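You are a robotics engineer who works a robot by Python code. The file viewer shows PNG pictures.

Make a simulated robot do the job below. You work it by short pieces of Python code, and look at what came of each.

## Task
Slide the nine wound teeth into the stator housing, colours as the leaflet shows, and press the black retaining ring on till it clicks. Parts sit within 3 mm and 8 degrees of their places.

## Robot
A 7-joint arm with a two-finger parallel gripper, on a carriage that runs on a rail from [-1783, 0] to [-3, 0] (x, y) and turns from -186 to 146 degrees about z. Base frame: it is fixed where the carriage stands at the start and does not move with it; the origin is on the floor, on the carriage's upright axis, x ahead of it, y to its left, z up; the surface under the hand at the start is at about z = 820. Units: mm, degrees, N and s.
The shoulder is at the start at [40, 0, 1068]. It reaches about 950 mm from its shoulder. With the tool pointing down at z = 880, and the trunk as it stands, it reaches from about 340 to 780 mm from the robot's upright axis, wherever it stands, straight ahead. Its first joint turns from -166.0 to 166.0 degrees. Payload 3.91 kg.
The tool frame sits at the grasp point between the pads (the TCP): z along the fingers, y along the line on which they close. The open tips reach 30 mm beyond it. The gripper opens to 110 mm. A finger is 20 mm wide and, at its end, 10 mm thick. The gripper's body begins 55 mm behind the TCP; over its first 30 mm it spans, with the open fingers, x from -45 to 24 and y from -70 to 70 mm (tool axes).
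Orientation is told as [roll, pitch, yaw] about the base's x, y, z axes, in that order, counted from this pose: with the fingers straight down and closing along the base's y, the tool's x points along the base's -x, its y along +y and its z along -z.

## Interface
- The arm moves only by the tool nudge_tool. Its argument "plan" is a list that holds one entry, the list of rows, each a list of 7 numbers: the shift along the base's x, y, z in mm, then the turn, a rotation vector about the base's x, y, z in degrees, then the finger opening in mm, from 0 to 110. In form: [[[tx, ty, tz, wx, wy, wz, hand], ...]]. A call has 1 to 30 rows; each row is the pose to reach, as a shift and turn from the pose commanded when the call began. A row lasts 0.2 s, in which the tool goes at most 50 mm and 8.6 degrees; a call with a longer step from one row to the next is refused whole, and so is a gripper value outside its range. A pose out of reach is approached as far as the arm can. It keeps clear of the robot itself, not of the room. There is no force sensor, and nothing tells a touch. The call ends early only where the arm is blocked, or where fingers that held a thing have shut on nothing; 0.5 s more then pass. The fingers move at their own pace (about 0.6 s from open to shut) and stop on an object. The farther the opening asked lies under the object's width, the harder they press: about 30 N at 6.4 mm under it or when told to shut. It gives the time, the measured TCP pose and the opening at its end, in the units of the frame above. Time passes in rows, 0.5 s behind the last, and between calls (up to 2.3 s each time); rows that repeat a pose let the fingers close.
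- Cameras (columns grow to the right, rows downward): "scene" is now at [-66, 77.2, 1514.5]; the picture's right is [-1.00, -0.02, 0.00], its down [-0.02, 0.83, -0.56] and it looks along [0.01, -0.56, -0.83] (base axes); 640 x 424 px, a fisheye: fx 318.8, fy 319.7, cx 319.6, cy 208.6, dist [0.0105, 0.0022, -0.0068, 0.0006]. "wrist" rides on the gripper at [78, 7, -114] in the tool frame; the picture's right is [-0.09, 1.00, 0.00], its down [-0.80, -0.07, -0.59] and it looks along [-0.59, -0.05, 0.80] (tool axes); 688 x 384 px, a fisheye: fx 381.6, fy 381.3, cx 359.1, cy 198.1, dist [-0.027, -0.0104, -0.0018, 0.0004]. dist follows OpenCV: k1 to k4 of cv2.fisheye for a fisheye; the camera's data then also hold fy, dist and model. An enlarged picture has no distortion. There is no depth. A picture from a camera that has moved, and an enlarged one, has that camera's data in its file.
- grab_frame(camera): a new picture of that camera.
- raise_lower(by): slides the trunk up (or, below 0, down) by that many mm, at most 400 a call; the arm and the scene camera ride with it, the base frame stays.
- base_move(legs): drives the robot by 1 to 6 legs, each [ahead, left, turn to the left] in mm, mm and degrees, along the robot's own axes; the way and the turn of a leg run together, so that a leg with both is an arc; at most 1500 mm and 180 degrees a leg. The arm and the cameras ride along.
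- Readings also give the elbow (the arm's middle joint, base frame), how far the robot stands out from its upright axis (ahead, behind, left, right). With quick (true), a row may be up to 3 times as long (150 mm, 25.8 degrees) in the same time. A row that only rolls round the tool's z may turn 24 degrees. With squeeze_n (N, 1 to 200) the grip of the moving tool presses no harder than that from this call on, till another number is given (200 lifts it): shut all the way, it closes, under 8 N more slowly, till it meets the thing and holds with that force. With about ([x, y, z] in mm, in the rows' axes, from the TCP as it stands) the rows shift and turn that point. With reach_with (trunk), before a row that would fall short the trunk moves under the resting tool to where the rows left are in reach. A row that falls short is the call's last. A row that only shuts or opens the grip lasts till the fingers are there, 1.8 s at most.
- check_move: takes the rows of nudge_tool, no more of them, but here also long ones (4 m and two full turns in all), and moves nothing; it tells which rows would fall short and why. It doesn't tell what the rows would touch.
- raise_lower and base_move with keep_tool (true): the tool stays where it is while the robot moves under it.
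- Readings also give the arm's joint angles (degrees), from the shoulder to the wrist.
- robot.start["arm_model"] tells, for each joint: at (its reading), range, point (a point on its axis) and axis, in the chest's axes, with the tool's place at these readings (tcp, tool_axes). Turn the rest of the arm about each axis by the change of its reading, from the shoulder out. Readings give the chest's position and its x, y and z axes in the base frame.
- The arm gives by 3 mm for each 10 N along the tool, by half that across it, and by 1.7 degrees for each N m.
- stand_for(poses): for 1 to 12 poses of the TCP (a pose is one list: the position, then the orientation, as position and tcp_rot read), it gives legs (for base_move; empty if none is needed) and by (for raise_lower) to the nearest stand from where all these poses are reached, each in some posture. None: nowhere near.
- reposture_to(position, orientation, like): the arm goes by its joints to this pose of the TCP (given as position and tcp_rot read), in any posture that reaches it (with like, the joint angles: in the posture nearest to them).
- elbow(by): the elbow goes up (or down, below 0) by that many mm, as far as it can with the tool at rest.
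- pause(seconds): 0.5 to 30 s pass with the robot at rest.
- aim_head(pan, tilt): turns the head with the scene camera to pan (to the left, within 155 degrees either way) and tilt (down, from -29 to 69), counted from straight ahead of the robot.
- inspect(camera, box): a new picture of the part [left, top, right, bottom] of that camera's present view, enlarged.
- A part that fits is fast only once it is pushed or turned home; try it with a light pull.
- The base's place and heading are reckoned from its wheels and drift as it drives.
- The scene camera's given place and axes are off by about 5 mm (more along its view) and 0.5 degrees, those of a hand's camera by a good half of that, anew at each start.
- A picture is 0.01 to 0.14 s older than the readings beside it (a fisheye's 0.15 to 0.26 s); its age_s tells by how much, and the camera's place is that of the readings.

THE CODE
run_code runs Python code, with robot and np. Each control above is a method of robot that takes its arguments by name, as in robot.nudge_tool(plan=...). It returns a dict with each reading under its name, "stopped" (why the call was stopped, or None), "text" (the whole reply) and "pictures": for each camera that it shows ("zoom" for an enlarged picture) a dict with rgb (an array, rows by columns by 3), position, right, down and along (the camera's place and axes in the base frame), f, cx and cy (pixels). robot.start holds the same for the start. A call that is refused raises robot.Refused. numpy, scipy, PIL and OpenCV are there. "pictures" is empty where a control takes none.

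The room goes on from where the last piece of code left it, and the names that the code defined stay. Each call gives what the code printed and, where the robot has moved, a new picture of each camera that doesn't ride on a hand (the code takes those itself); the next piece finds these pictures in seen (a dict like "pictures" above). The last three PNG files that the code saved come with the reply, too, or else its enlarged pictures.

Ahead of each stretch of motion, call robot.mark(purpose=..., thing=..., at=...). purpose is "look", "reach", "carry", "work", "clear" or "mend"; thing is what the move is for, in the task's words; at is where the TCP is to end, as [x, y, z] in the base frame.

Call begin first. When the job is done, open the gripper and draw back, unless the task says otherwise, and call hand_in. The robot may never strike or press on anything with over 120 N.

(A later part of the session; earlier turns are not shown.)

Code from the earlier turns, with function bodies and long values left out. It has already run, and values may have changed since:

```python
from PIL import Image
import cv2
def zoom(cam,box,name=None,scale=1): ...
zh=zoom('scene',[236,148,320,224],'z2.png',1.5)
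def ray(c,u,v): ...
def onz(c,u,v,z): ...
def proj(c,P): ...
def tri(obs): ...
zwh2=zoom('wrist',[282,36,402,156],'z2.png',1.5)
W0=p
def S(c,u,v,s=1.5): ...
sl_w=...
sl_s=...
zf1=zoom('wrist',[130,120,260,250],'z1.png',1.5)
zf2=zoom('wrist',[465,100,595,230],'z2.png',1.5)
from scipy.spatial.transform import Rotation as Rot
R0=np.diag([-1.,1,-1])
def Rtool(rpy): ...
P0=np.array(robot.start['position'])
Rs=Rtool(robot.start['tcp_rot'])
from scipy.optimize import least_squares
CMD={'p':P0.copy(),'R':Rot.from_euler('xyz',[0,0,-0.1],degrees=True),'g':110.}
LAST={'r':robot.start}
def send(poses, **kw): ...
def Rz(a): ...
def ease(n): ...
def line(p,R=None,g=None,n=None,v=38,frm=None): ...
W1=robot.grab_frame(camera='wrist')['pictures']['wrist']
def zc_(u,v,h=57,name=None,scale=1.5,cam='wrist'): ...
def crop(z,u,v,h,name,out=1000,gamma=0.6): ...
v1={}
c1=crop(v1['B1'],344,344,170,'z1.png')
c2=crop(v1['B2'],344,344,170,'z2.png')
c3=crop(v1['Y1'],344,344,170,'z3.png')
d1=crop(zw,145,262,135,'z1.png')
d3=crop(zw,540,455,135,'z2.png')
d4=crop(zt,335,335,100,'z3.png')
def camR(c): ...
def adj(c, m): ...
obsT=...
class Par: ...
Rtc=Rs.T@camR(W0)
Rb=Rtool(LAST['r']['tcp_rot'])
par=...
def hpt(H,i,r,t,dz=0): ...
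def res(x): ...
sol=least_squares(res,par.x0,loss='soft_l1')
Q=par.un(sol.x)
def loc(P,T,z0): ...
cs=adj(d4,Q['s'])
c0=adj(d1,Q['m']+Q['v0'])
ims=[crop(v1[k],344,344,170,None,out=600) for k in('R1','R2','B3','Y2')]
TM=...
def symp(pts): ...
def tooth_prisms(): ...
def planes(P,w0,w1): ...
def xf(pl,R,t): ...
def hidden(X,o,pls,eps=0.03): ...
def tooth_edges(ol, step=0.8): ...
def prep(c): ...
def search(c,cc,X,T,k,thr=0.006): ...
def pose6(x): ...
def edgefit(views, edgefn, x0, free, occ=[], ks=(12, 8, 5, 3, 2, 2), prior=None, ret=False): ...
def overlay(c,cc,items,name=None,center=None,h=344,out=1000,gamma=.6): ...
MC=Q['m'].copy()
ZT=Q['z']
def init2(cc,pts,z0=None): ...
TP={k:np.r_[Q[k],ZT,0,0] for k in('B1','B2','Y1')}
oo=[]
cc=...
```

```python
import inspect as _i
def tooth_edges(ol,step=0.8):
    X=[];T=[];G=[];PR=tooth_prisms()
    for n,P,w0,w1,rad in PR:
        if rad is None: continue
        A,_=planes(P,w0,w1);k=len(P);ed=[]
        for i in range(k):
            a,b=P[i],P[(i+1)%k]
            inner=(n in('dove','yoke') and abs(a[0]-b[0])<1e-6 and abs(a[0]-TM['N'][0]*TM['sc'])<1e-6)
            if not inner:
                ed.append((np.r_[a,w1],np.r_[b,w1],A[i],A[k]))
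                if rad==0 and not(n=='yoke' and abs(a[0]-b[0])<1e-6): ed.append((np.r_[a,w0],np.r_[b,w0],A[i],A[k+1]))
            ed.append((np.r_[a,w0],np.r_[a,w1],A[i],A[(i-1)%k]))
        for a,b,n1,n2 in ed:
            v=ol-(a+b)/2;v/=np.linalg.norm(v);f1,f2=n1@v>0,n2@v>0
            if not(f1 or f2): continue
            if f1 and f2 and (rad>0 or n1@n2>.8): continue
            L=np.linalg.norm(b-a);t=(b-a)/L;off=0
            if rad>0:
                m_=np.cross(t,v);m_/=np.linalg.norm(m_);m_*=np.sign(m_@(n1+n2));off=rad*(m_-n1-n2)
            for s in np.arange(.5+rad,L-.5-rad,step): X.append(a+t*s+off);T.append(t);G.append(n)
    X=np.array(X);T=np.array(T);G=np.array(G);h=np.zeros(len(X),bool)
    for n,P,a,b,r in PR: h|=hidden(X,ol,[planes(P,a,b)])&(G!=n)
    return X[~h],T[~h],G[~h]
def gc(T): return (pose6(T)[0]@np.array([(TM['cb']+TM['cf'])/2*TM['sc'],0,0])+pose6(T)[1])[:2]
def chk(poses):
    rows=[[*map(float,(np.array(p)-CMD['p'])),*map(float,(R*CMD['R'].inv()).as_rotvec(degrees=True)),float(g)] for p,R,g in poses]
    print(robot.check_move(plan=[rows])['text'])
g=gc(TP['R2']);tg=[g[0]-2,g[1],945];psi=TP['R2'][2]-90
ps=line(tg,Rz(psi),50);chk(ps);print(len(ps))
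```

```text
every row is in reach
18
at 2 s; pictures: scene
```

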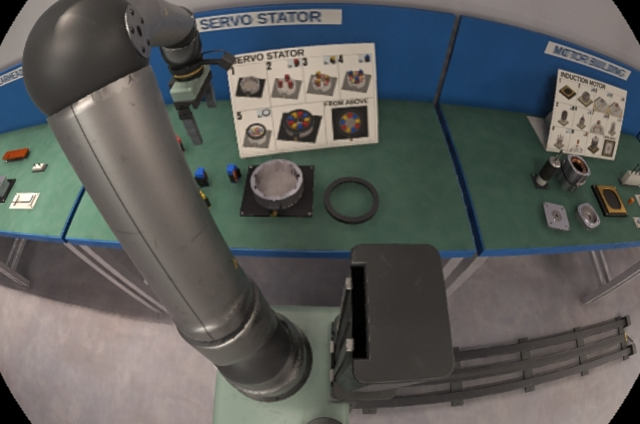

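```python
def ease(n):
    t=np.linspace(0,1,n*50+1);a=min(.5,3/n)
    v=np.sin(np.pi/2*np.clip(np.minimum(t,1-t)/a,0,1))**1.3;s=np.cumsum(v);s=(s-s[0])/(s[-1]-s[0]);return s[50::50]
def nrows(D,A,v,w=8.4):
    for n in range(1,200):
        m=np.diff(np.r_[0,ease(n)]).max()
        if m*D<=v and m*A<=w: return n
def line(p,R=None,g=None,n=None,v=45,frm=None):
    p0,Ra,g0=frm if frm else (CMD['p'],CMD['R'],CMD['g'])
    R=Ra if R is None else R; g=g0 if g is None else g
    w=(R*Ra.inv()).as_rotvec(degrees=True);d=np.array(p)-p0
    if n is None: n=max(2,nrows(np.linalg.norm(d),np.linalg.norm(w),v))
    return [(p0+d*s,Rot.from_rotvec(w*s,degrees=True)*Ra,g) for s in ease(n)]
robot.mark(purpose='reach',thing='red wound tooth',at=[g[0],g[1],882])
r=send(line(tg,Rz(psi),50))
def wrist(name='w.png'):
    W=robot.grab_frame(camera='wrist')['pictures']['wrist']
    if name: Image.fromarray(W['rgb']).resize((1032,576),Image.LANCZOS).save(name)
    return W
W2=wrist();print(W2['position'],Rtool(r['tcp_rot']).T@(W2['position']-r['position']))
```

```text
rows 13 cmd [ 456.36 -484.81  945.  ] [  0.     0.   -84.31] | got [454.6, -483.8, 945.8] [0.0, 0.0, -84.6] g 49.8 j [32.8, 51.1, -29.6, 71.9, 25.4, 63.3, 20.1] stopped None t 5.3
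[ 456.  -406.  1059.5] [  77.32    8.72 -113.7 ]
at 5 s; pictures: scene, w.png
```

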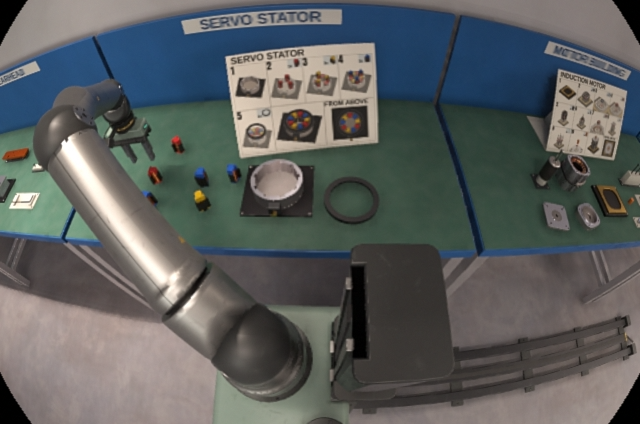

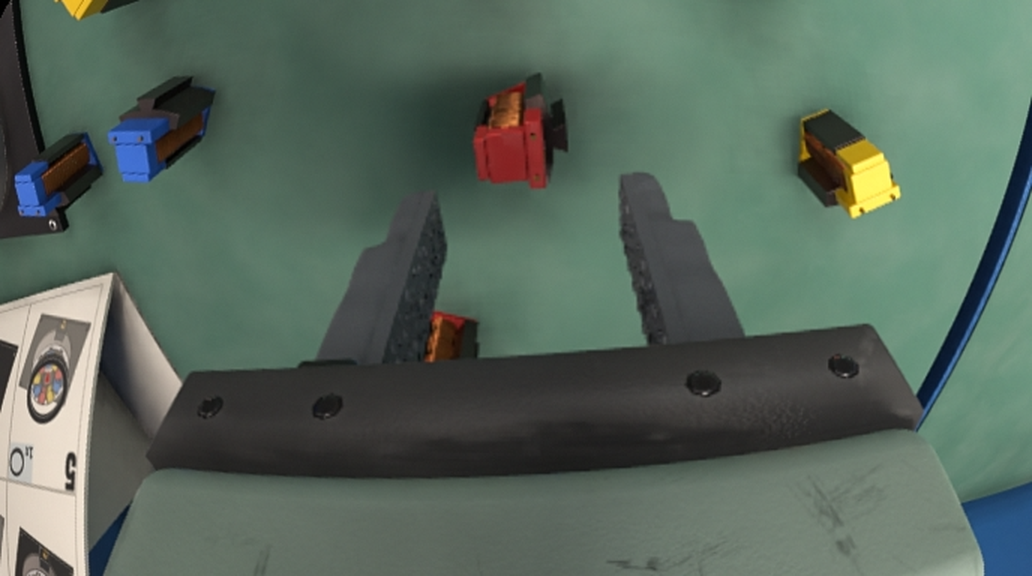

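```python
W2b=wrist(None);print(W2b['position'],W2b['age_s'],np.abs(W2b['rgb'].astype(int)-W2['rgb']).mean(),cv2.phaseCorrelate(W2['rgb'][:110,:,0].astype(np.float32),W2b['rgb'][:110,:,0].astype(np.float32)))
def zat(W,P,h=57):
    u,v=proj(adj(W,MC),P)[0];return zc_(u,v,h)
def mid(T): return np.r_[gc(T),T[3]+28]
v2={k:zat(W2b,mid(TP[k]),50) for k in('R2','B2','B1')}
v2['Y3']=zc_(565,110,50)
v2['F']=zc_(358,140,85)
y3=crop(v2['Y3'],344,344,344,'z2.png',out=1032);f2=crop(v2['F'],344,344,344,'z3.png',out=1032)
oo=[overlay(v2[k],adj(v2[k],MC),[(tooth_edges,TP[k],[],(0,255,255))],out=600) for k in('R2','B2','B1')]
Image.fromarray(np.hstack(oo)).save('z1.png')
```

```text
[ 456.  -406.  1059.5] 0.206 2.190646701388889 ((0.004341686971258696, -0.002304507969682845), 0.9996223845305267)
at 5 s; pictures: z2.png, z3.png, z1.png
```

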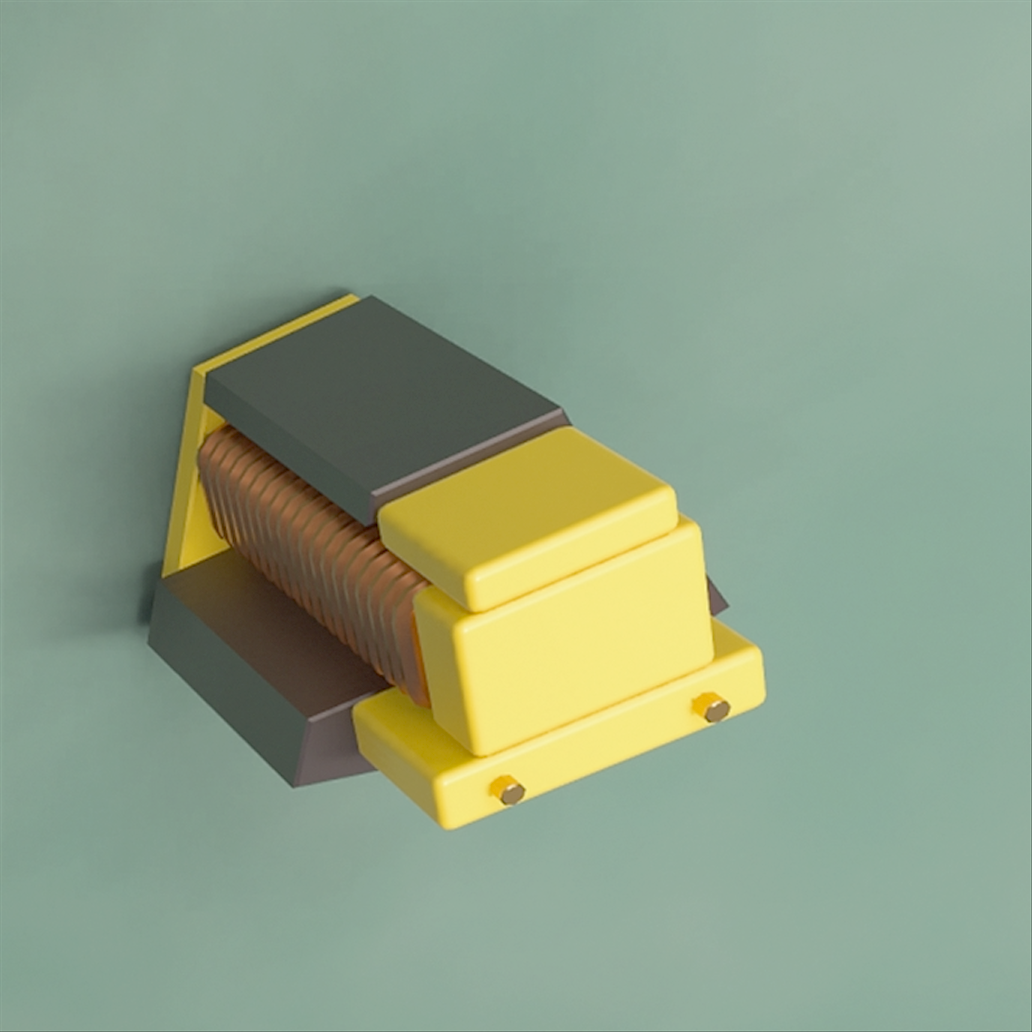

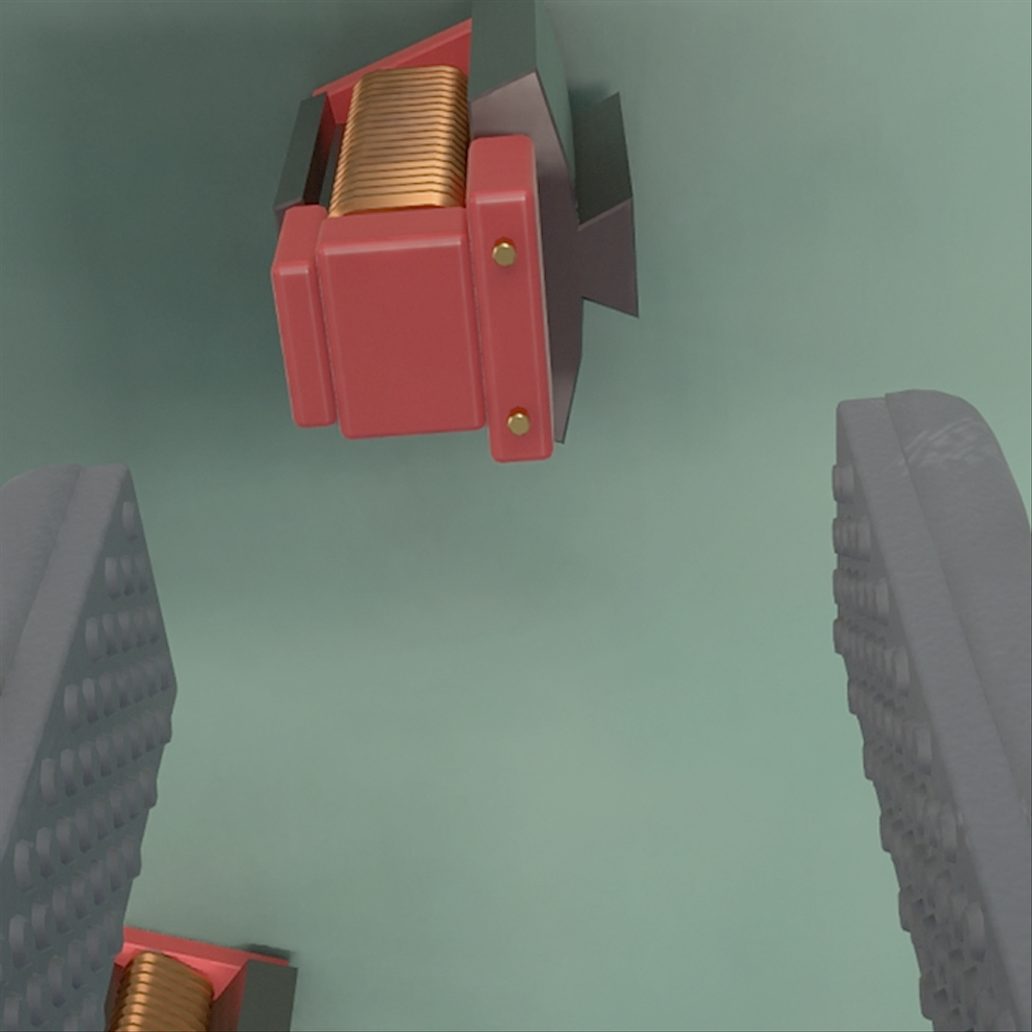

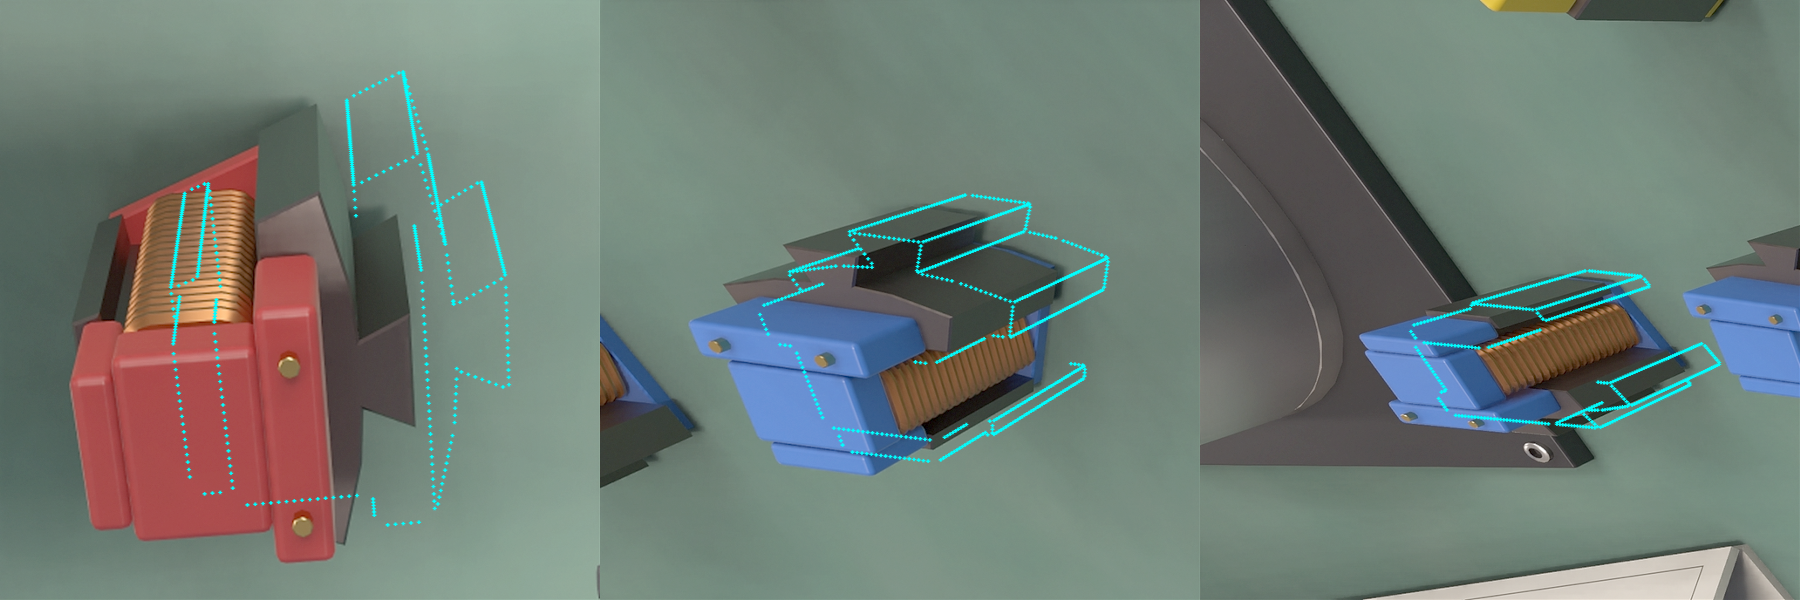

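```python
b2c=crop(v2['B2'],344,344,344,None,out=600);b1c=crop(v2['B1'],344,344,344,None,out=600)
obsT+= [('R2',f2,2,{'Dt+':(633,197),'Dt-':(639,318),'Db+':(620,91),'Nt+':(579,228),'Nt-':(583,297),'Kt+':(536,70),'Kt-':(564,443),'Jt+':(470,101),'Pp+':(504,254),'Pp-':(518,423),'St+':(275,211),'F0+':(313,91)}),
('B2',b2c,2,{'Pp+':(115,346),'Pp-':(223,360),'Dt+':(184,245),'Dt-':(255,256),'Kt+':(123,284),'Kt-':(349,318),'Jt-':(348,350)}),
('B1',b1c,2,{'Pp-':(207,416),'Pp+':(273,424)}),
('Y3',y3,2,{'Pp+':(718,711),'Pp-':(513,794),'St-':(371,491),'St+':(562,407),'Sb-':(205,373),'Sb+':(372,295),'Kt-':(293,787),'Kt+':(730,607),'Kb-':(147,642),'Jt-':(306,719),'F0-':(193,366),'F0+':(352,293)}),
('R2',ims[1],1,{'St-':(190,361),'St+':(334,342),'Kb+':(483,298),'Sb+':(340,140),'Sb-':(208,156)})]
CT=np.array([77.6,7.0,-114.4])  # nominal camera place in the tool frame
RT=Rot.from_matrix([Rs.T@camR(W0),Rb.T@camR(W1),Rtool([0,0,-84.6]).T@camR(W2)]).mean().as_matrix()
def intool(c):
    o=dict(c);o['position']=CT;o['right'],o['down'],o['along']=RT.T;return o
obsF=[(zf1,-1,109.7,-1,S(zf1,873,448)[1:]),(zf1,-1,109.7,1,S(zf1,791,207)[1:]),(zf2,1,109.7,-1,S(zf1,96,476)[1:]),(zf2,1,109.7,1,S(zf1,127,224)[1:]),
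      (v2['F'],-1,49.8,1,(128/1.5,464/1.5)),(v2['F'],-1,49.8,-1,(178/1.5,690/1.5)),(v2['F'],1,49.8,1,(837/1.5,401/1.5))]
d0={k:Q[k] for k in Q if k!='scr'};d0.update(R2=[470,-486,5.7],Y3=[640,-500,-55],v2=np.zeros(6),fg=[0.6,10,30])
par=Par(d0)
def res(x):
    q=par.un(x);o=[]
    def C(c,v): return adj(c,q['s']) if v=='s' else adj(c,q['m']+q['v%d'%v])
    for t,c,v,pts in obsT:
        cc=C(c,v);T=q[t];R=Rz(T[2]).as_matrix()
        for n,uv in pts.items():
            l=np.array([q[n[0]][0],q[n[0]][1]*(1 if n[2]=='+' else -1),0 if n[1]=='0' else q[n[1]]])
            o+=list((proj(cc,R@l+[T[0],T[1],q['z']])[0]-uv)/2)
    for i in range(9):
        for j in range(2):
            P=hpt(q['H'],i,q['Hs'][0],q['Hs'][1]*(2*j-1))
            o+=list((proj(C(zh,'s'),P)[0]-S(zh,*sl_s[i][j])[1:])/.8)+list((proj(C(zwh2,0),P)[0]-S(zh,*sl_w[i][j])[1:])/.8)
    for z,s,w,sx,uv in obsF:
        o+=list((proj(adj(intool(z),q['m']),np.array([sx*q['fg'][1],s*(w/2+q['fg'][0]),q['fg'][2]]))[0]-uv)/2)
    o+=[q['D'][0]*100]+list((q['fg']-[.6,10,29.8])/[.5,.4,.3])+list(q['m']/[3,3,3,.3,.3,.3])+list(q['s']/[5,5,8,.5,.5,.5])
    for v in('v0','v1','v2'): o+=list(q[v]/[.6,.6,.6,.08,.08,.08])
    return np.array(o)
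sol=least_squares(res,par.x0,loss='soft_l1');Q=par.un(sol.x)
for k in Q: print(k,np.round(Q[k],2))
print(np.sqrt(np.mean(sol.fun**2)),sol.fun[-48:])
```

```text
D [0.   5.92]
N [-5.35  3.41]
K [-8.22 18.6 ]
J [-14.66  16.19]
S [-33.97   7.73]
T [-31.15   8.59]
P [-11.96   8.02]
F [-33.16   7.5 ]
t 37.69
b 4.3
p 55.57
z 819.62
B1 [ 196.42 -504.28  -95.95]
B2 [ 290.5  -452.69   82.43]
Y1 [ 259.75 -375.43  122.81]
m [1.29 1.18 0.77 0.14 0.11 0.31]
v0 [ 0.63  0.39  0.28 -0.03  0.01 -0.01]
v1 [-0.41 -1.74 -2.49 -0.01 -0.03  0.07]
s [-4.82  0.29  8.94  0.15 -0.44  0.17]
H [  67.71 -446.09  871.99  -90.01]
Hs [61.5   6.73]
R2 [ 470.   -482.8     5.31]
Y3 [ 604.31 -505.15  -61.1 ]
v2 [ 0.39  0.04  0.15  0.09  0.07 -0.39]
fg [ 0.87  9.77 29.79]
0.8806746334309558 [ 0.08 -0.22 -0.08 -0.77 -0.07  0.17 -0.3   0.62  0.07 -0.44 -0.18  0.35  0.25  0.41  0.    0.54 -0.57 -0.02  0.43  0.39  0.26  0.48  0.35  1.02
 -0.96  0.06  1.12  0.3  -0.89  0.34  1.05  0.65  0.47 -0.34  0.13 -0.08 -0.68 -2.9  -4.15 -0.16 -0.33  0.83  0.65  0.07  0.25  1.18  0.91 -4.86]
at 5 s; pictures: none, as the robot has not moved
```

```python
def toolof(c):
    R=camR(c)@RT.T;return np.array(c['position'])-R@CT,Rot.from_matrix(R@R0.T)
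for W in(W0,W1,W2): a,b=toolof(W);print(a,b.as_euler('xyz',degrees=True))
for k in 'DNKJST': TM[k]=tuple(Q[k])
TM.update(M=(-5.9,9.55),t=Q['t'],b=Q['b'],top=53.9,cb=-8.96,cf=-33.06)
def tooth_prisms():
    m=TM
    L=[('dove',symp([m['D'],m['N']]),m['b'],m['t'],0),
       ('yoke',symp([m['N'],m['M'],m['K'],m['J']]),m['b'],m['t'],0),
       ('shoe',symp([m['T'],m['S']]),m['b'],m['t'],0),
       ('capb',symp([(m['cb'],m['bv']),(m['cb2'],m['bv'])]),m['t'],m['top'],.8),
       ('capm',symp([(-14.8,m['mv']),(m['cm2'],m['mv'])]),44,m['top'],.8),
       ('capf',symp([(m['cm2'],m['fv']),(m['cf'],m['fv'])]),m['t'],m['top'],.8),
       ('coil',symp([(-15.1,9.2),(-28.6,9.2)]),5,44,None),
       ('foot',symp([(-6.2,0.1),(-6.8,9.4),(-8.8,17.6),(-33.16,7.5)]),0,m['b'],None)]
    s=m['sc']
    return [(n,P*s,a*s,b*s,r) for n,P,a,b,r in L]
TM.update(bv=12.9,mv=9.5,fv=7.9,cb2=-15.0,cm2=-29.0)
MC=Q['m'].copy();ZT=Q['z']
def camat(c,p=None,R=None):
    p=CMD['p'] if p is None else p;R=CMD['R'] if R is None else R
    Rt=R.as_matrix()@R0;o=dict(c);o['position']=p+Rt@CT;o['right'],o['down'],o['along']=(Rt@RT).T;return adj(o,MC)
for k in('B1','B2','Y1','R2','Y3'): TP[k]=np.r_[Q[k],ZT,0,0]
oo=[]
for k in('R2','Y3','B2'):
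    cc=camat(v2[k])
    x,inf=edgefit([(v2[k],cc)],tooth_edges,TP[k],[0,1,2,3],ks=(12,8,5,3,2,2));print(k,TP[k],x,inf)
    print('  6dof',edgefit([(v2[k],cc)],tooth_edges,x,range(6),ks=(3,2,2)))
    oo.append(overlay(v2[k],cc,[(tooth_edges,x,[],(0,255,255))],out=800))
    if k=='R2': xr=x
Image.fromarray(np.hstack(oo[:2])).save('z1.png')
for k in('R1','B3','Y2'):
    cc=adj(v1[k],MC+Q['v1']);T=TP[k].copy();o=cc['position'];s=(ZT-o[2])/(T[3]-o[2]);T[:2]=o[:2]+(T[:2]-o[:2])*s;T[3]=ZT
    best=max([edgefit([(v1[k],cc)],tooth_edges,T+[dx,dy,0,0,0,0],[0,1,2],ks=(10,6,4,3,2)) for dx in(-3,0,3) for dy in(-2,0,2)],key=lambda a:a[1]['n']*a[1]['inl'])
    TP[k]=best[0];print(k,best)
```

```text
[ -20.6  -422.16 1180.01] [ 0.02 -0.01 -0.15]
[ 205.63 -439.39 1099.19] [ 0.01  0.08 -0.08]
[ 456.33 -484.07  945.2 ] [ -0.03  -0.07 -84.57]
R2 [ 470.   -482.8     5.31  819.62    0.      0.  ] [ 469.82 -483.62    5.17  819.17    0.      0.  ] {'n': 526, 'med': 0.4, 'inl': 0.79}
  6dof (array([ 469.89, -483.58,    5.23,  819.45,   -0.1 ,   -0.15]), {'n': 552, 'med': 0.39, 'inl': 0.78})
Y3 [ 604.31 -505.15  -61.1   819.62    0.      0.  ] [ 603.91 -506.2   -61.29  820.14    0.      0.  ] {'n': 425, 'med': 0.35, 'inl': 0.9}
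  6dof (array([ 603.86, -506.17,  -61.28,  820.46,    0.1 ,   -0.2 ]), {'n': 425, 'med': 0.27, 'inl': 0.85})
B2 [ 290.5  -452.69   82.43  819.62    0.      0.  ] [ 291.12 -453.06   81.92  819.62    0.      0.  ] {'n': 570, 'med': 0.4, 'inl': 0.87}
  6dof (array([ 291.03, -453.21,   81.98,  819.33,   -0.17,    0.26]), {'n': 571, 'med': 0.36, 'inl': 0.89})
R1 (array([ 425.08, -617.74,  -34.11,  819.62,    0.  ,    0.  ]), {'n': 603, 'med': 0.46, 'inl': 0.92})
B3 (array([ 437.67, -412.89,  -95.75,  819.62,    0.  ,    0.  ]), {'n': 483, 'med': 0.35, 'inl': 0.9})
Y2 (array([ 466.68, -325.68,  -29.27,  819.62,    0.  ,    0.  ]), {'n': 296, 'med': 0.34, 'inl': 0.93})
at 5 s; pictures: z1.png
```

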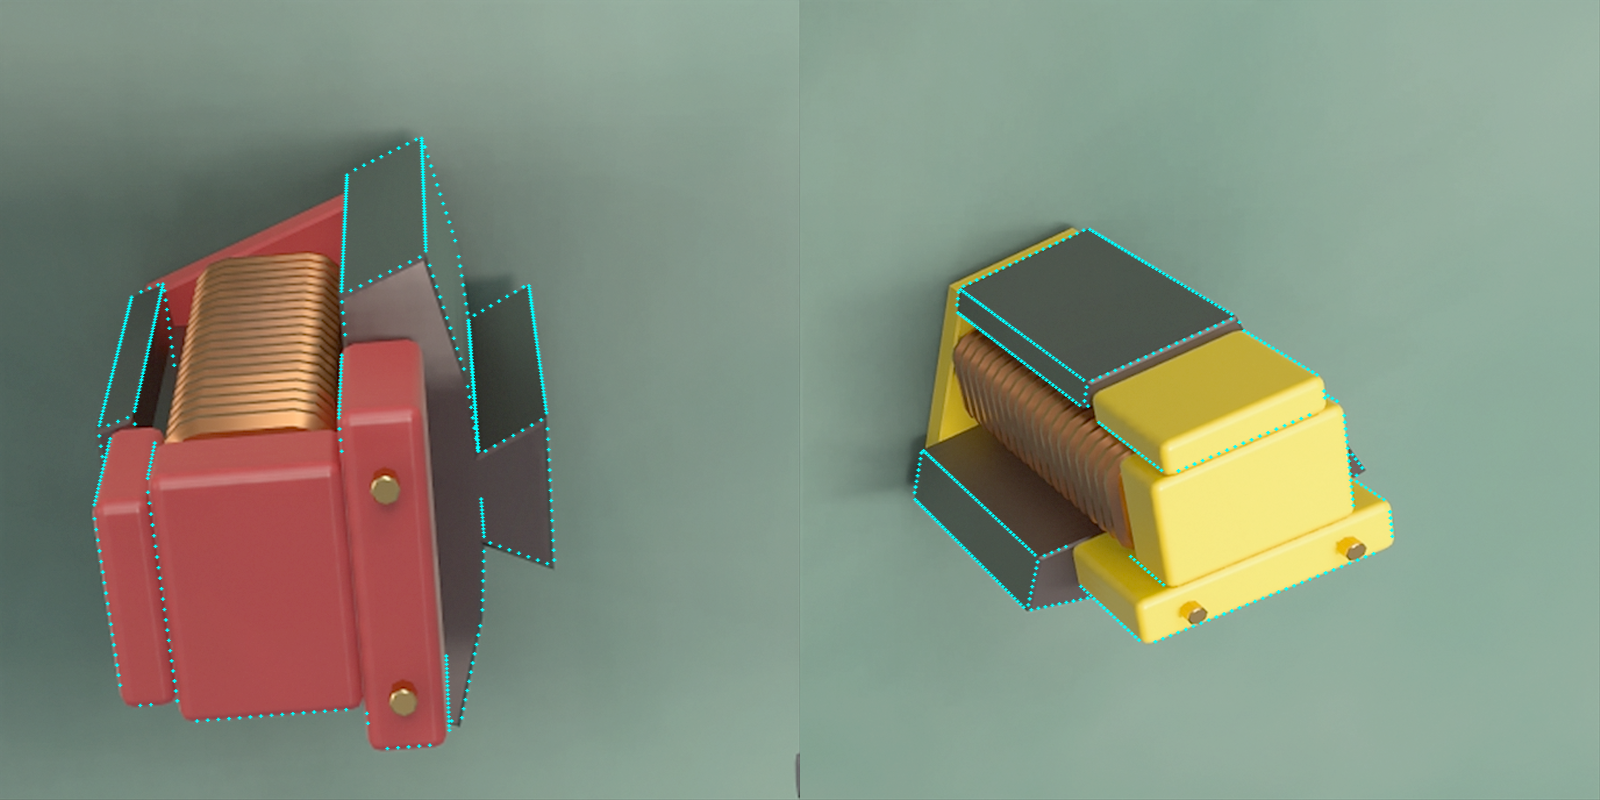

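```python
def prof(N,a,b):
    s=np.zeros(N);s[a:b]=ease(b-a);s[b:]=1;return s
YAW={'v':psi}
def arc(p,yaw,ztop,g=None,tilt=None,up=4,down=4,lead=2,trail=2,v=46,w=16,g_late=None):
    p0=CMD['p'];p=np.array(p,float);y0=YAW['v'];g=CMD['g'] if g is None else g
    t0=(CMD['R']*Rz(y0).inv()).as_rotvec();t1=np.zeros(3) if tilt is None else tilt
    for n in range(3,40):
        N=n+lead+trail;s=prof(N,lead,lead+n)
        z=p0[2]+(ztop-p0[2])*prof(N,0,up)+(p[2]-ztop)*prof(N,N-down,N)
        P=np.c_[p0[None,:2]+(p-p0)[None,:2]*s[:,None],z];Y=y0+(yaw-y0)*s
        if np.linalg.norm(np.diff(np.vstack([p0,P]),axis=0),axis=1).max()<=v and np.abs(np.diff(np.r_[y0,Y])).max()<=w: break
    return [(P[i],Rot.from_rotvec(t0+(t1-t0)*s[i])*Rz(Y[i]),g) for i in range(N)]
GW=40.5
def grasp(k,x,off=-90,colour='red'):
    g=gc(x);yaw=x[2]+off;yaw+=360*np.round((YAW['v']-yaw)/360)
    tg=np.r_[g,x[3]+GW+30]
    robot.mark(purpose='reach',thing=colour+' wound tooth',at=list(map(float,tg)))
    ps=line(tg,Rz(yaw),v=24);ps+=[(tg,Rz(yaw),CMD['g']),(tg,Rz(yaw),16)]
    r=send(ps);YAW['v']=yaw;return r
xr[3]=819.4
r=grasp('R2',xr)
def box(x0,x1,y0,y1,z0,z1): return np.array([[1,0,0],[-1,0,0],[0,1,0],[0,-1,0],[0,0,1],[0,0,-1.]]),np.array([x1,-x0,y1,-y0,z1,-z0],float)
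def hand_occ(w=None):
    w=LAST['r']['grip_width'] if w is None else w;h=w/2;Rt=CMD['R'].as_matrix()@R0
    B=[box(-10.5,10.5,h,h+11,-5,30.3),box(-10.5,10.5,-h-11,-h,-5,30.3),box(-11.5,11.5,h,h+17,-60,10),box(-11.5,11.5,-h-17,-h,-60,10),box(-45,25,-72,72,-90,-54)]
    return [xf(b,Rt,CMD['p']) for b in B]
W=wrist(None);z=zat(W,mid(xr),70);cc=camat(z)
x,inf=edgefit([(z,cc)],tooth_edges,xr,range(6),hand_occ());print(xr,x,inf)
overlay(z,cc,[(tooth_edges,x,hand_occ(),(0,255,255))],'z1.png');
```

```text
rows 6 cmd [ 448.9  -485.51  889.9 ] [  0.     0.   -84.83] | got [448.1, -484.1, 891.1] [0.0, 0.1, -84.7] g 23.5 j [33.9, 54.6, -27.9, 74.5, 26.9, 57.4, 18.6] stopped None t 6.8
[ 469.82 -483.62    5.17  819.4     0.      0.  ] [ 469.55 -482.48    5.29  819.6     0.02    0.13] {'n': 389, 'med': 0.39, 'inl': 0.81}
at 7 s; pictures: scene, z1.png
```

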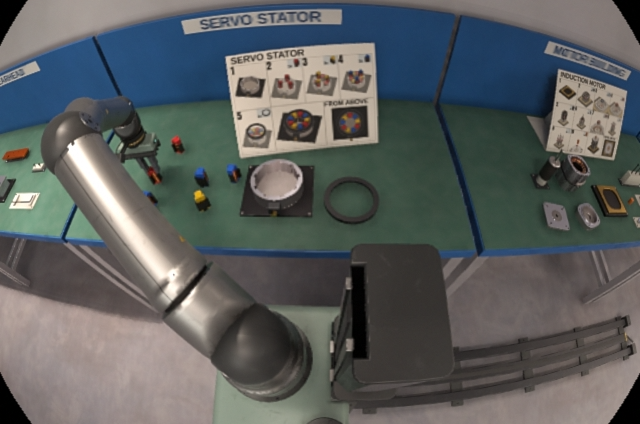

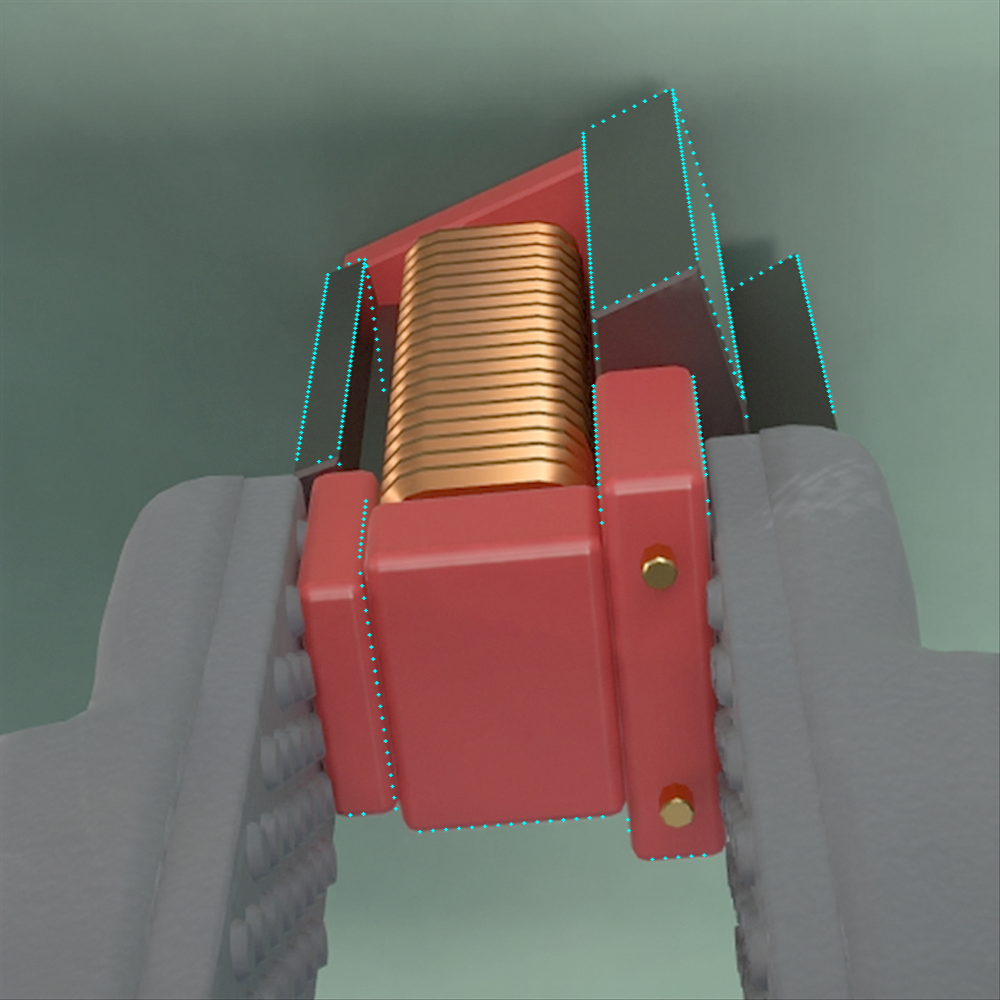

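```python
def in_tool(x):
    R,t=pose6(x);Rt=CMD['R'].as_matrix()@R0;return Rt.T@R,Rt.T@(t-CMD['p'])
def to6(R,t,yaw0=0):
    s=least_squares(lambda y:(pose6([0,0,y[0],0,y[1],y[2]])[0]-R).ravel(),[np.degrees(np.arctan2(R[1,0],R[0,0])),0,0]).x
    return np.array([t[0],t[1],s[0],t[2],s[1],s[2]])
def held_now():
    Rt=CMD['R'].as_matrix()@R0;return to6(Rt@HELD[0],CMD['p']+Rt@HELD[1])
HELD=in_tool(x);print(HELD)
HP=np.array([67.5,-446.6,-90,872.,0,0])
def slot_xy(i,r,H=None):
    H=HP if H is None else H;a=np.radians(H[2]+40*i);return H[:2]+r*np.array([np.cos(a),np.sin(a)])
def tcp_for(i,w,yaw):
    Rt=Rz(yaw).as_matrix()@R0;return np.r_[slot_xy(i,61.0),HP[3]+w]-Rt@HELD[1]
tg=tcp_for(3,8,-60);print(tg)
ps=arc(tg,-60,980);chk(ps)
robot.mark(purpose='carry',thing='red wound tooth',at=list(map(float,tcp_for(3,-38,-60))))
r=send(ps);YAW['v']=-60
W3=wrist()
```

```text
(array([[ 0.,  1., -0.],
       [ 1., -0.,  0.],
       [ 0., -0., -1.]]), array([ 1.16, 20.84, 70.3 ]))
[ 102.86 -427.52  950.3 ]
every row is in reach
rows 15 cmd [ 102.86 -427.52  950.3 ] [  0.   0. -60.] | got [103.0, -427.2, 949.4] [0.1, -0.2, -60.0] g 16.2 j [55.3, 24.2, -31.1, 119.1, 18.9, 41.3, -38.6] stopped None t 10.3
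at 10 s; pictures: scene, w.png
```

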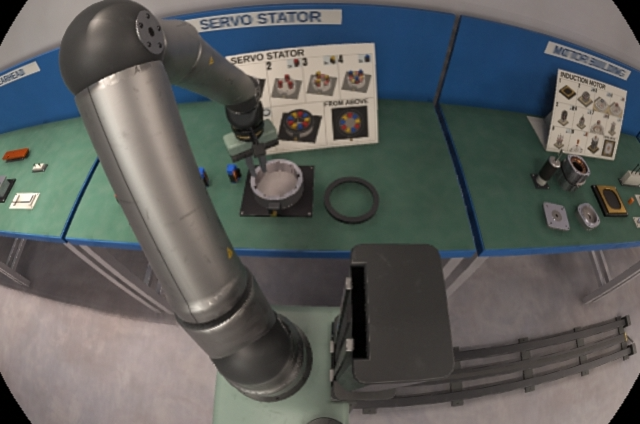

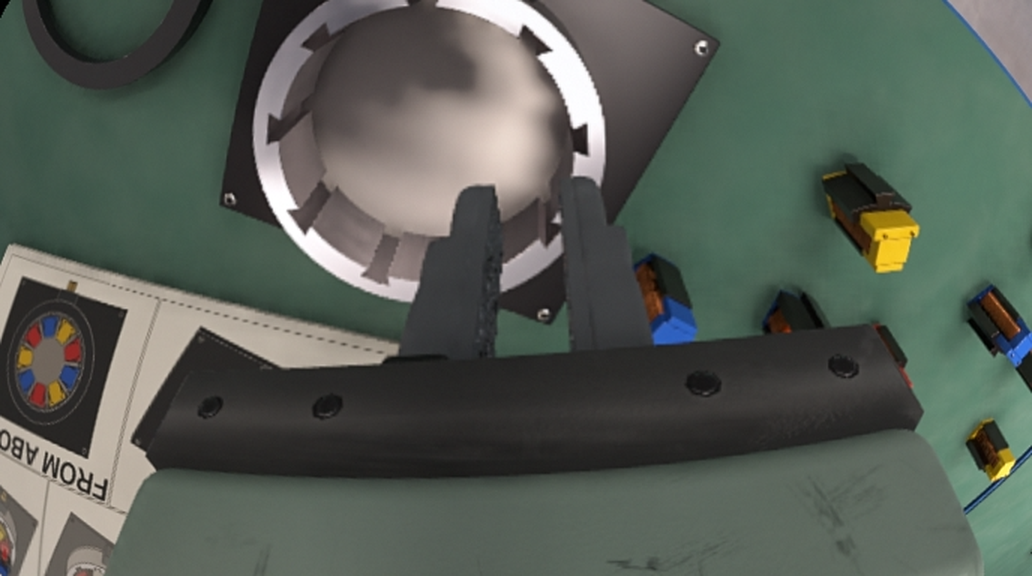

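```python
print(r['text'])
za=zat(W3,mid(xr),45);cc=camat(za)
overlay(za,cc,[(tooth_edges,xr,[],(0,255,255))],'z1.png')
zb=zc_(630,250,58,'z2.png')
zs=zc_(190,185,55,'z3.png',cam='scene')
```

```text
clock: 10.3
position: [103.0, -427.2, 949.4]
tcp_rot: [0.1, -0.2, -60.0]
grip_width: 16.2
joint angles: [55.3, 24.2, -31.1, 119.1, 18.9, 41.3, -38.6]
elbow: [126.2, -163.8, 1402.0]
joints allow a turn about the tool's z of: [250.0, -190.0]
trunk travel left (down, up): [-513.0, 77.0]
robot x, y, heading: [-1.5, 0.4, -0.1]
stands out: [209.0, 1993.0, 220.0, 479.0]
chest position: [1.9, -0.1, 1066.4]
chest axes: [[1.0, 0.0, 0.0], [0.0, 1.0, 0.0001], [0.0, -0.0001, 1.0]]
head pan, tilt: [-88.8, 56.2]
at 10 s; pictures: z1.png, z2.png, z3.png
```

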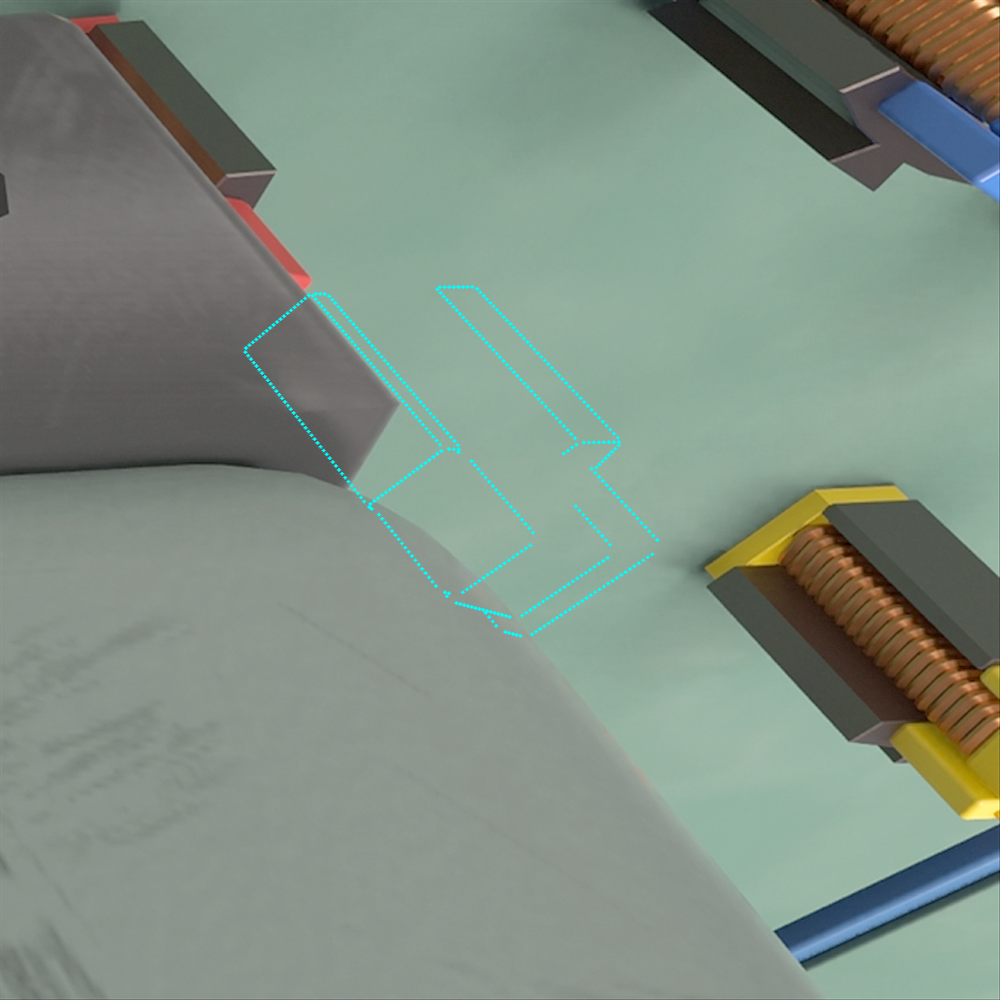

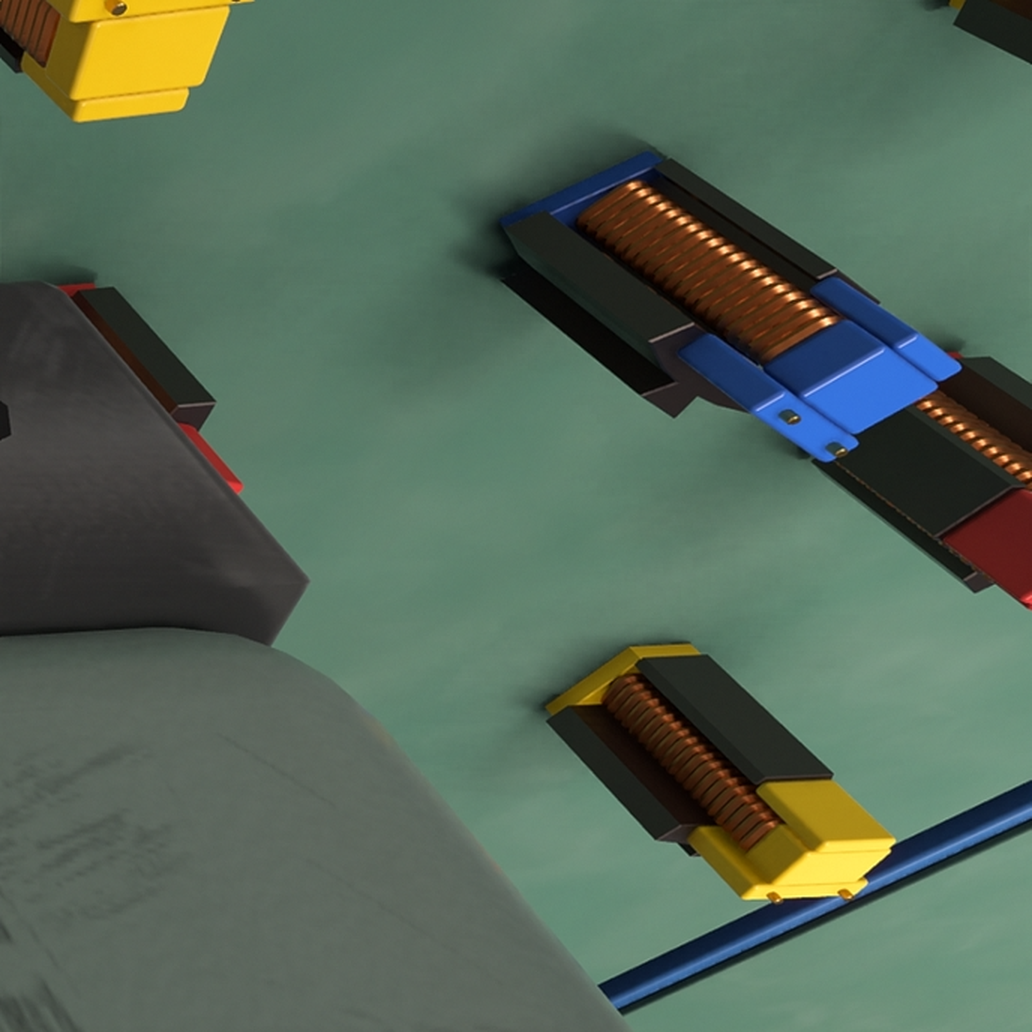

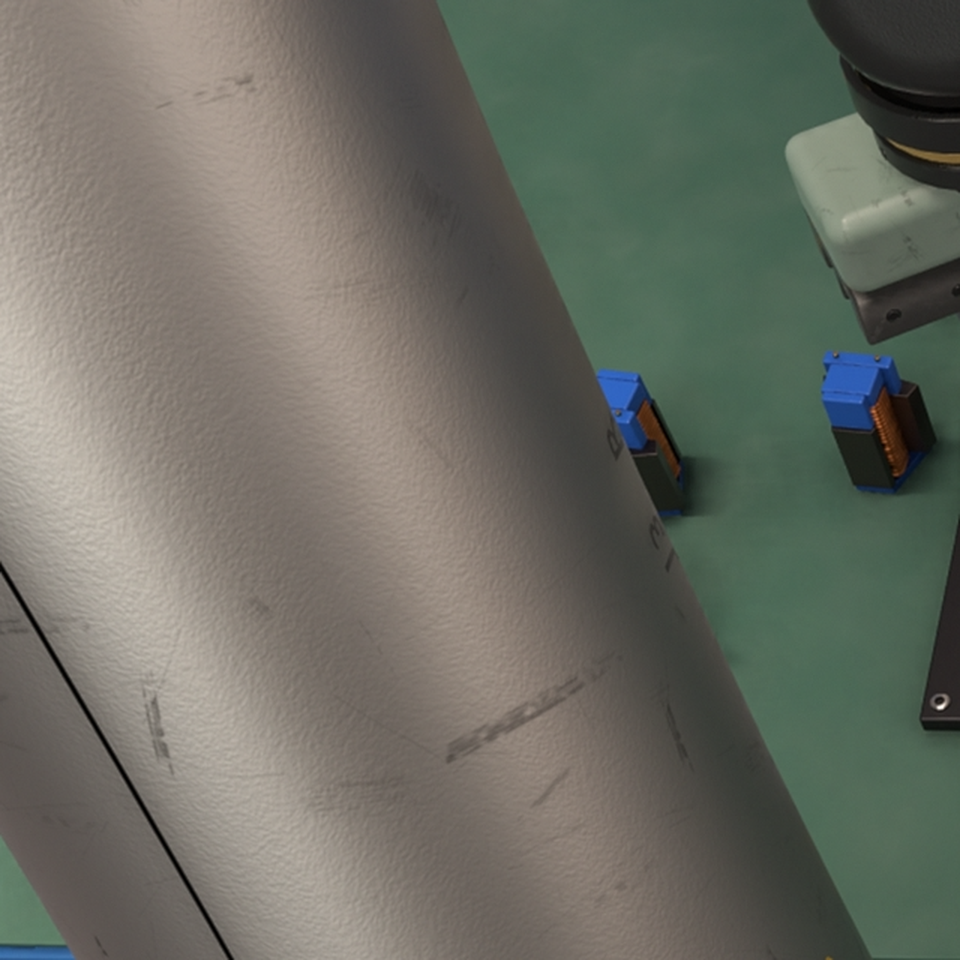

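```python
def cropc(z,s=1.5):
    c=dict(z);c['f']=z['f']*s;c['cx']=(z['cx']+.5)*s-.5;c['cy']=(z['cy']+.5)*s-.5;return c
cb_=camat(zb)
T=init2(cropc(cb_),{'Kt+':(215,403),'Jt+':(178,405),'Kb+':(113,287),'Jb+':(77,291)});print(T)
TP['R2'],inf=edgefit([(zb,cb_)],tooth_edges,T,[0,1,2],hand_occ(),ks=(4,3,2));print(TP['R2'],inf,gc(TP['R2']))
T=init2(cropc(cb_),{'St-':(937,536),'St+':(1012,489),'Sb-':(833,459),'Kb+':(990,358),'Kt-':(975,592)});print(T);TP['R3']=T
v3={'H1':zc_(345,75,72),'H2':zc_(235,75,72),'H3':zc_(245,150,72),'ring':zc_(80,45,68)}
P3=(CMD['p'].copy(),CMD['R'])
HM=dict(ro=69.0,ri=56.0,rs=61.5,sv=6.73,k=0.47)
def housing_edges(ol,step=0.8,slots=range(9),inner=True):
    m=HM;X=[];T=[];G=[]
    for a in np.arange(0,2*np.pi,step/m['ro']):
        X.append([m['ro']*np.cos(a),m['ro']*np.sin(a),0]);T.append([-np.sin(a),np.cos(a),0]);G.append('ro')
    for i in range(9):
        R=Rz(40*i).as_matrix()
        if i in slots:
            for t in np.arange(-m['sv']+.6,m['sv']-.6,step/2): X.append(R@[m['rs'],t,0]);T.append(R@[0,1,0]);G.append('sb')
            for s in(-1,1):
                for d in np.arange(.5,5.2,step/2): X.append(R@[m['rs']-d,s*(m['sv']-m['k']*d),0]);T.append(R@np.array([1,s*m['k'],0])/np.hypot(1,m['k']));G.append('ss')
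                for a in np.radians(np.arange(5,20,step))*s: X.append(R@[m['ri']*np.cos(a),m['ri']*np.sin(a),0]);T.append(R@[-np.sin(a),np.cos(a),0]);G.append('ri')
    return np.array(X),np.array(T),np.array(G)
VW=[(v3[k],camat(v3[k])) for k in('H1','H2','H3')]
x,inf,Ms=edgefit(VW,housing_edges,HP,range(6),hand_occ(),ks=(20,14,10,8,6),ret=True);print(x,inf)
oo=[overlay(c,cc,[(housing_edges,x,hand_occ(),(255,0,0))],out=800,gamma=1) for c,cc in VW]
Image.fromarray(np.hstack(oo[:2])).save('z1.png');Image.fromarray(oo[2]).save('z2.png');crop(v3['ring'],344,344,344,'z3.png',out=1032);
```

```text
[ 370.14 -462.95   10.68  819.62    0.      0.  ]
Traceback (most recent call last):
  File "code21", line 6, in <module>
    TP['R2'],inf=edgefit([(zb,cb_)],tooth_edges,T,[0,1,2],hand_occ(),ks=(4,3,2));print(TP['R2'],inf,gc(TP['R2']))
                 ~~~~~~~^^^^^^^^^^^^^^^^^^^^^^^^^^^^^^^^^^^^^^^^^^^^^^^^^^^^^^^^
  File "code12", line 88, in edgefit
    s=least_squares(f,x[free],loss='cauchy',f_scale=max(.6,k/4));x[free]=s.x
  File "code12", line 87, in f
    return np.concatenate(o)
           ~~~~~~~~~~~~~~^^^
ValueError: need at least one array to concatenate
at 10 s; pictures: none, as the robot has not moved
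```

```python
TP['R2']=T.copy();print(gc(T))
T=init2(cropc(cb_),{'St-':(937,536),'St+':(1012,489),'Sb-':(833,459),'Kb+':(990,358),'Kt-':(975,592)});print(T);TP['R3']=T
v3={'H1':zc_(345,75,72),'H2':zc_(235,75,72),'H3':zc_(245,150,72),'ring':zc_(80,45,68)}
P3=(CMD['p'].copy(),CMD['R'])
HM=dict(ro=69.0,ri=56.0,rs=61.5,sv=6.73,k=0.47)
def housing_edges(ol,step=0.8,slots=range(9),inner=True):
    m=HM;X=[];T=[];G=[]
    for a in np.arange(0,2*np.pi,step/70):
        X.append([m['ro']*np.cos(a),m['ro']*np.sin(a),0]);T.append([-np.sin(a),np.cos(a),0]);G.append('ro')
    for i in range(9):
        R=Rz(40*i).as_matrix()
        if i in slots:
            for t in np.arange(-6,6.01,step/2): X.append(R@[m['rs'],t,0]);T.append(R@[0,1,0]);G.append('sb')
            for s in(-1,1):
                for d in np.arange(.5,5.2,step/2): X.append(R@[m['rs']-d,s*(m['sv']-m['k']*d),0]);T.append(R@np.array([1,s*m['k'],0])/np.hypot(1,m['k']));G.append('ss')
                for a in np.radians(np.arange(5,20,step))*s: X.append(R@[m['ri']*np.cos(a),m['ri']*np.sin(a),0]);T.append(R@[-np.sin(a),np.cos(a),0]);G.append('ri')
    return np.array(X),np.array(T),np.array(G)
VW=[(v3[k],camat(v3[k])) for k in('H1','H2','H3')]
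x,inf,Ms=edgefit(VW,housing_edges,HP,range(6),hand_occ(),ks=(20,14,10,8,6),ret=True);print(x,inf)
oo=[overlay(c,cc,[(housing_edges,x,hand_occ(),(255,0,0))],out=800,gamma=1) for c,cc in VW]
Image.fromarray(np.hstack(oo[:2])).save('z1.png');Image.fromarray(oo[2]).save('z2.png');crop(v3['ring'],344,344,344,'z3.png',out=1032);
```

```text
[ 349.49 -466.85]
[ 558.04 -397.33   16.05  819.62    0.      0.  ]
[  66.55 -446.18  -89.83  871.78    0.16    0.19] {'n': 991, 'med': 1.68, 'inl': 0.38}
at 10 s; pictures: z1.png, z2.png, z3.png
```

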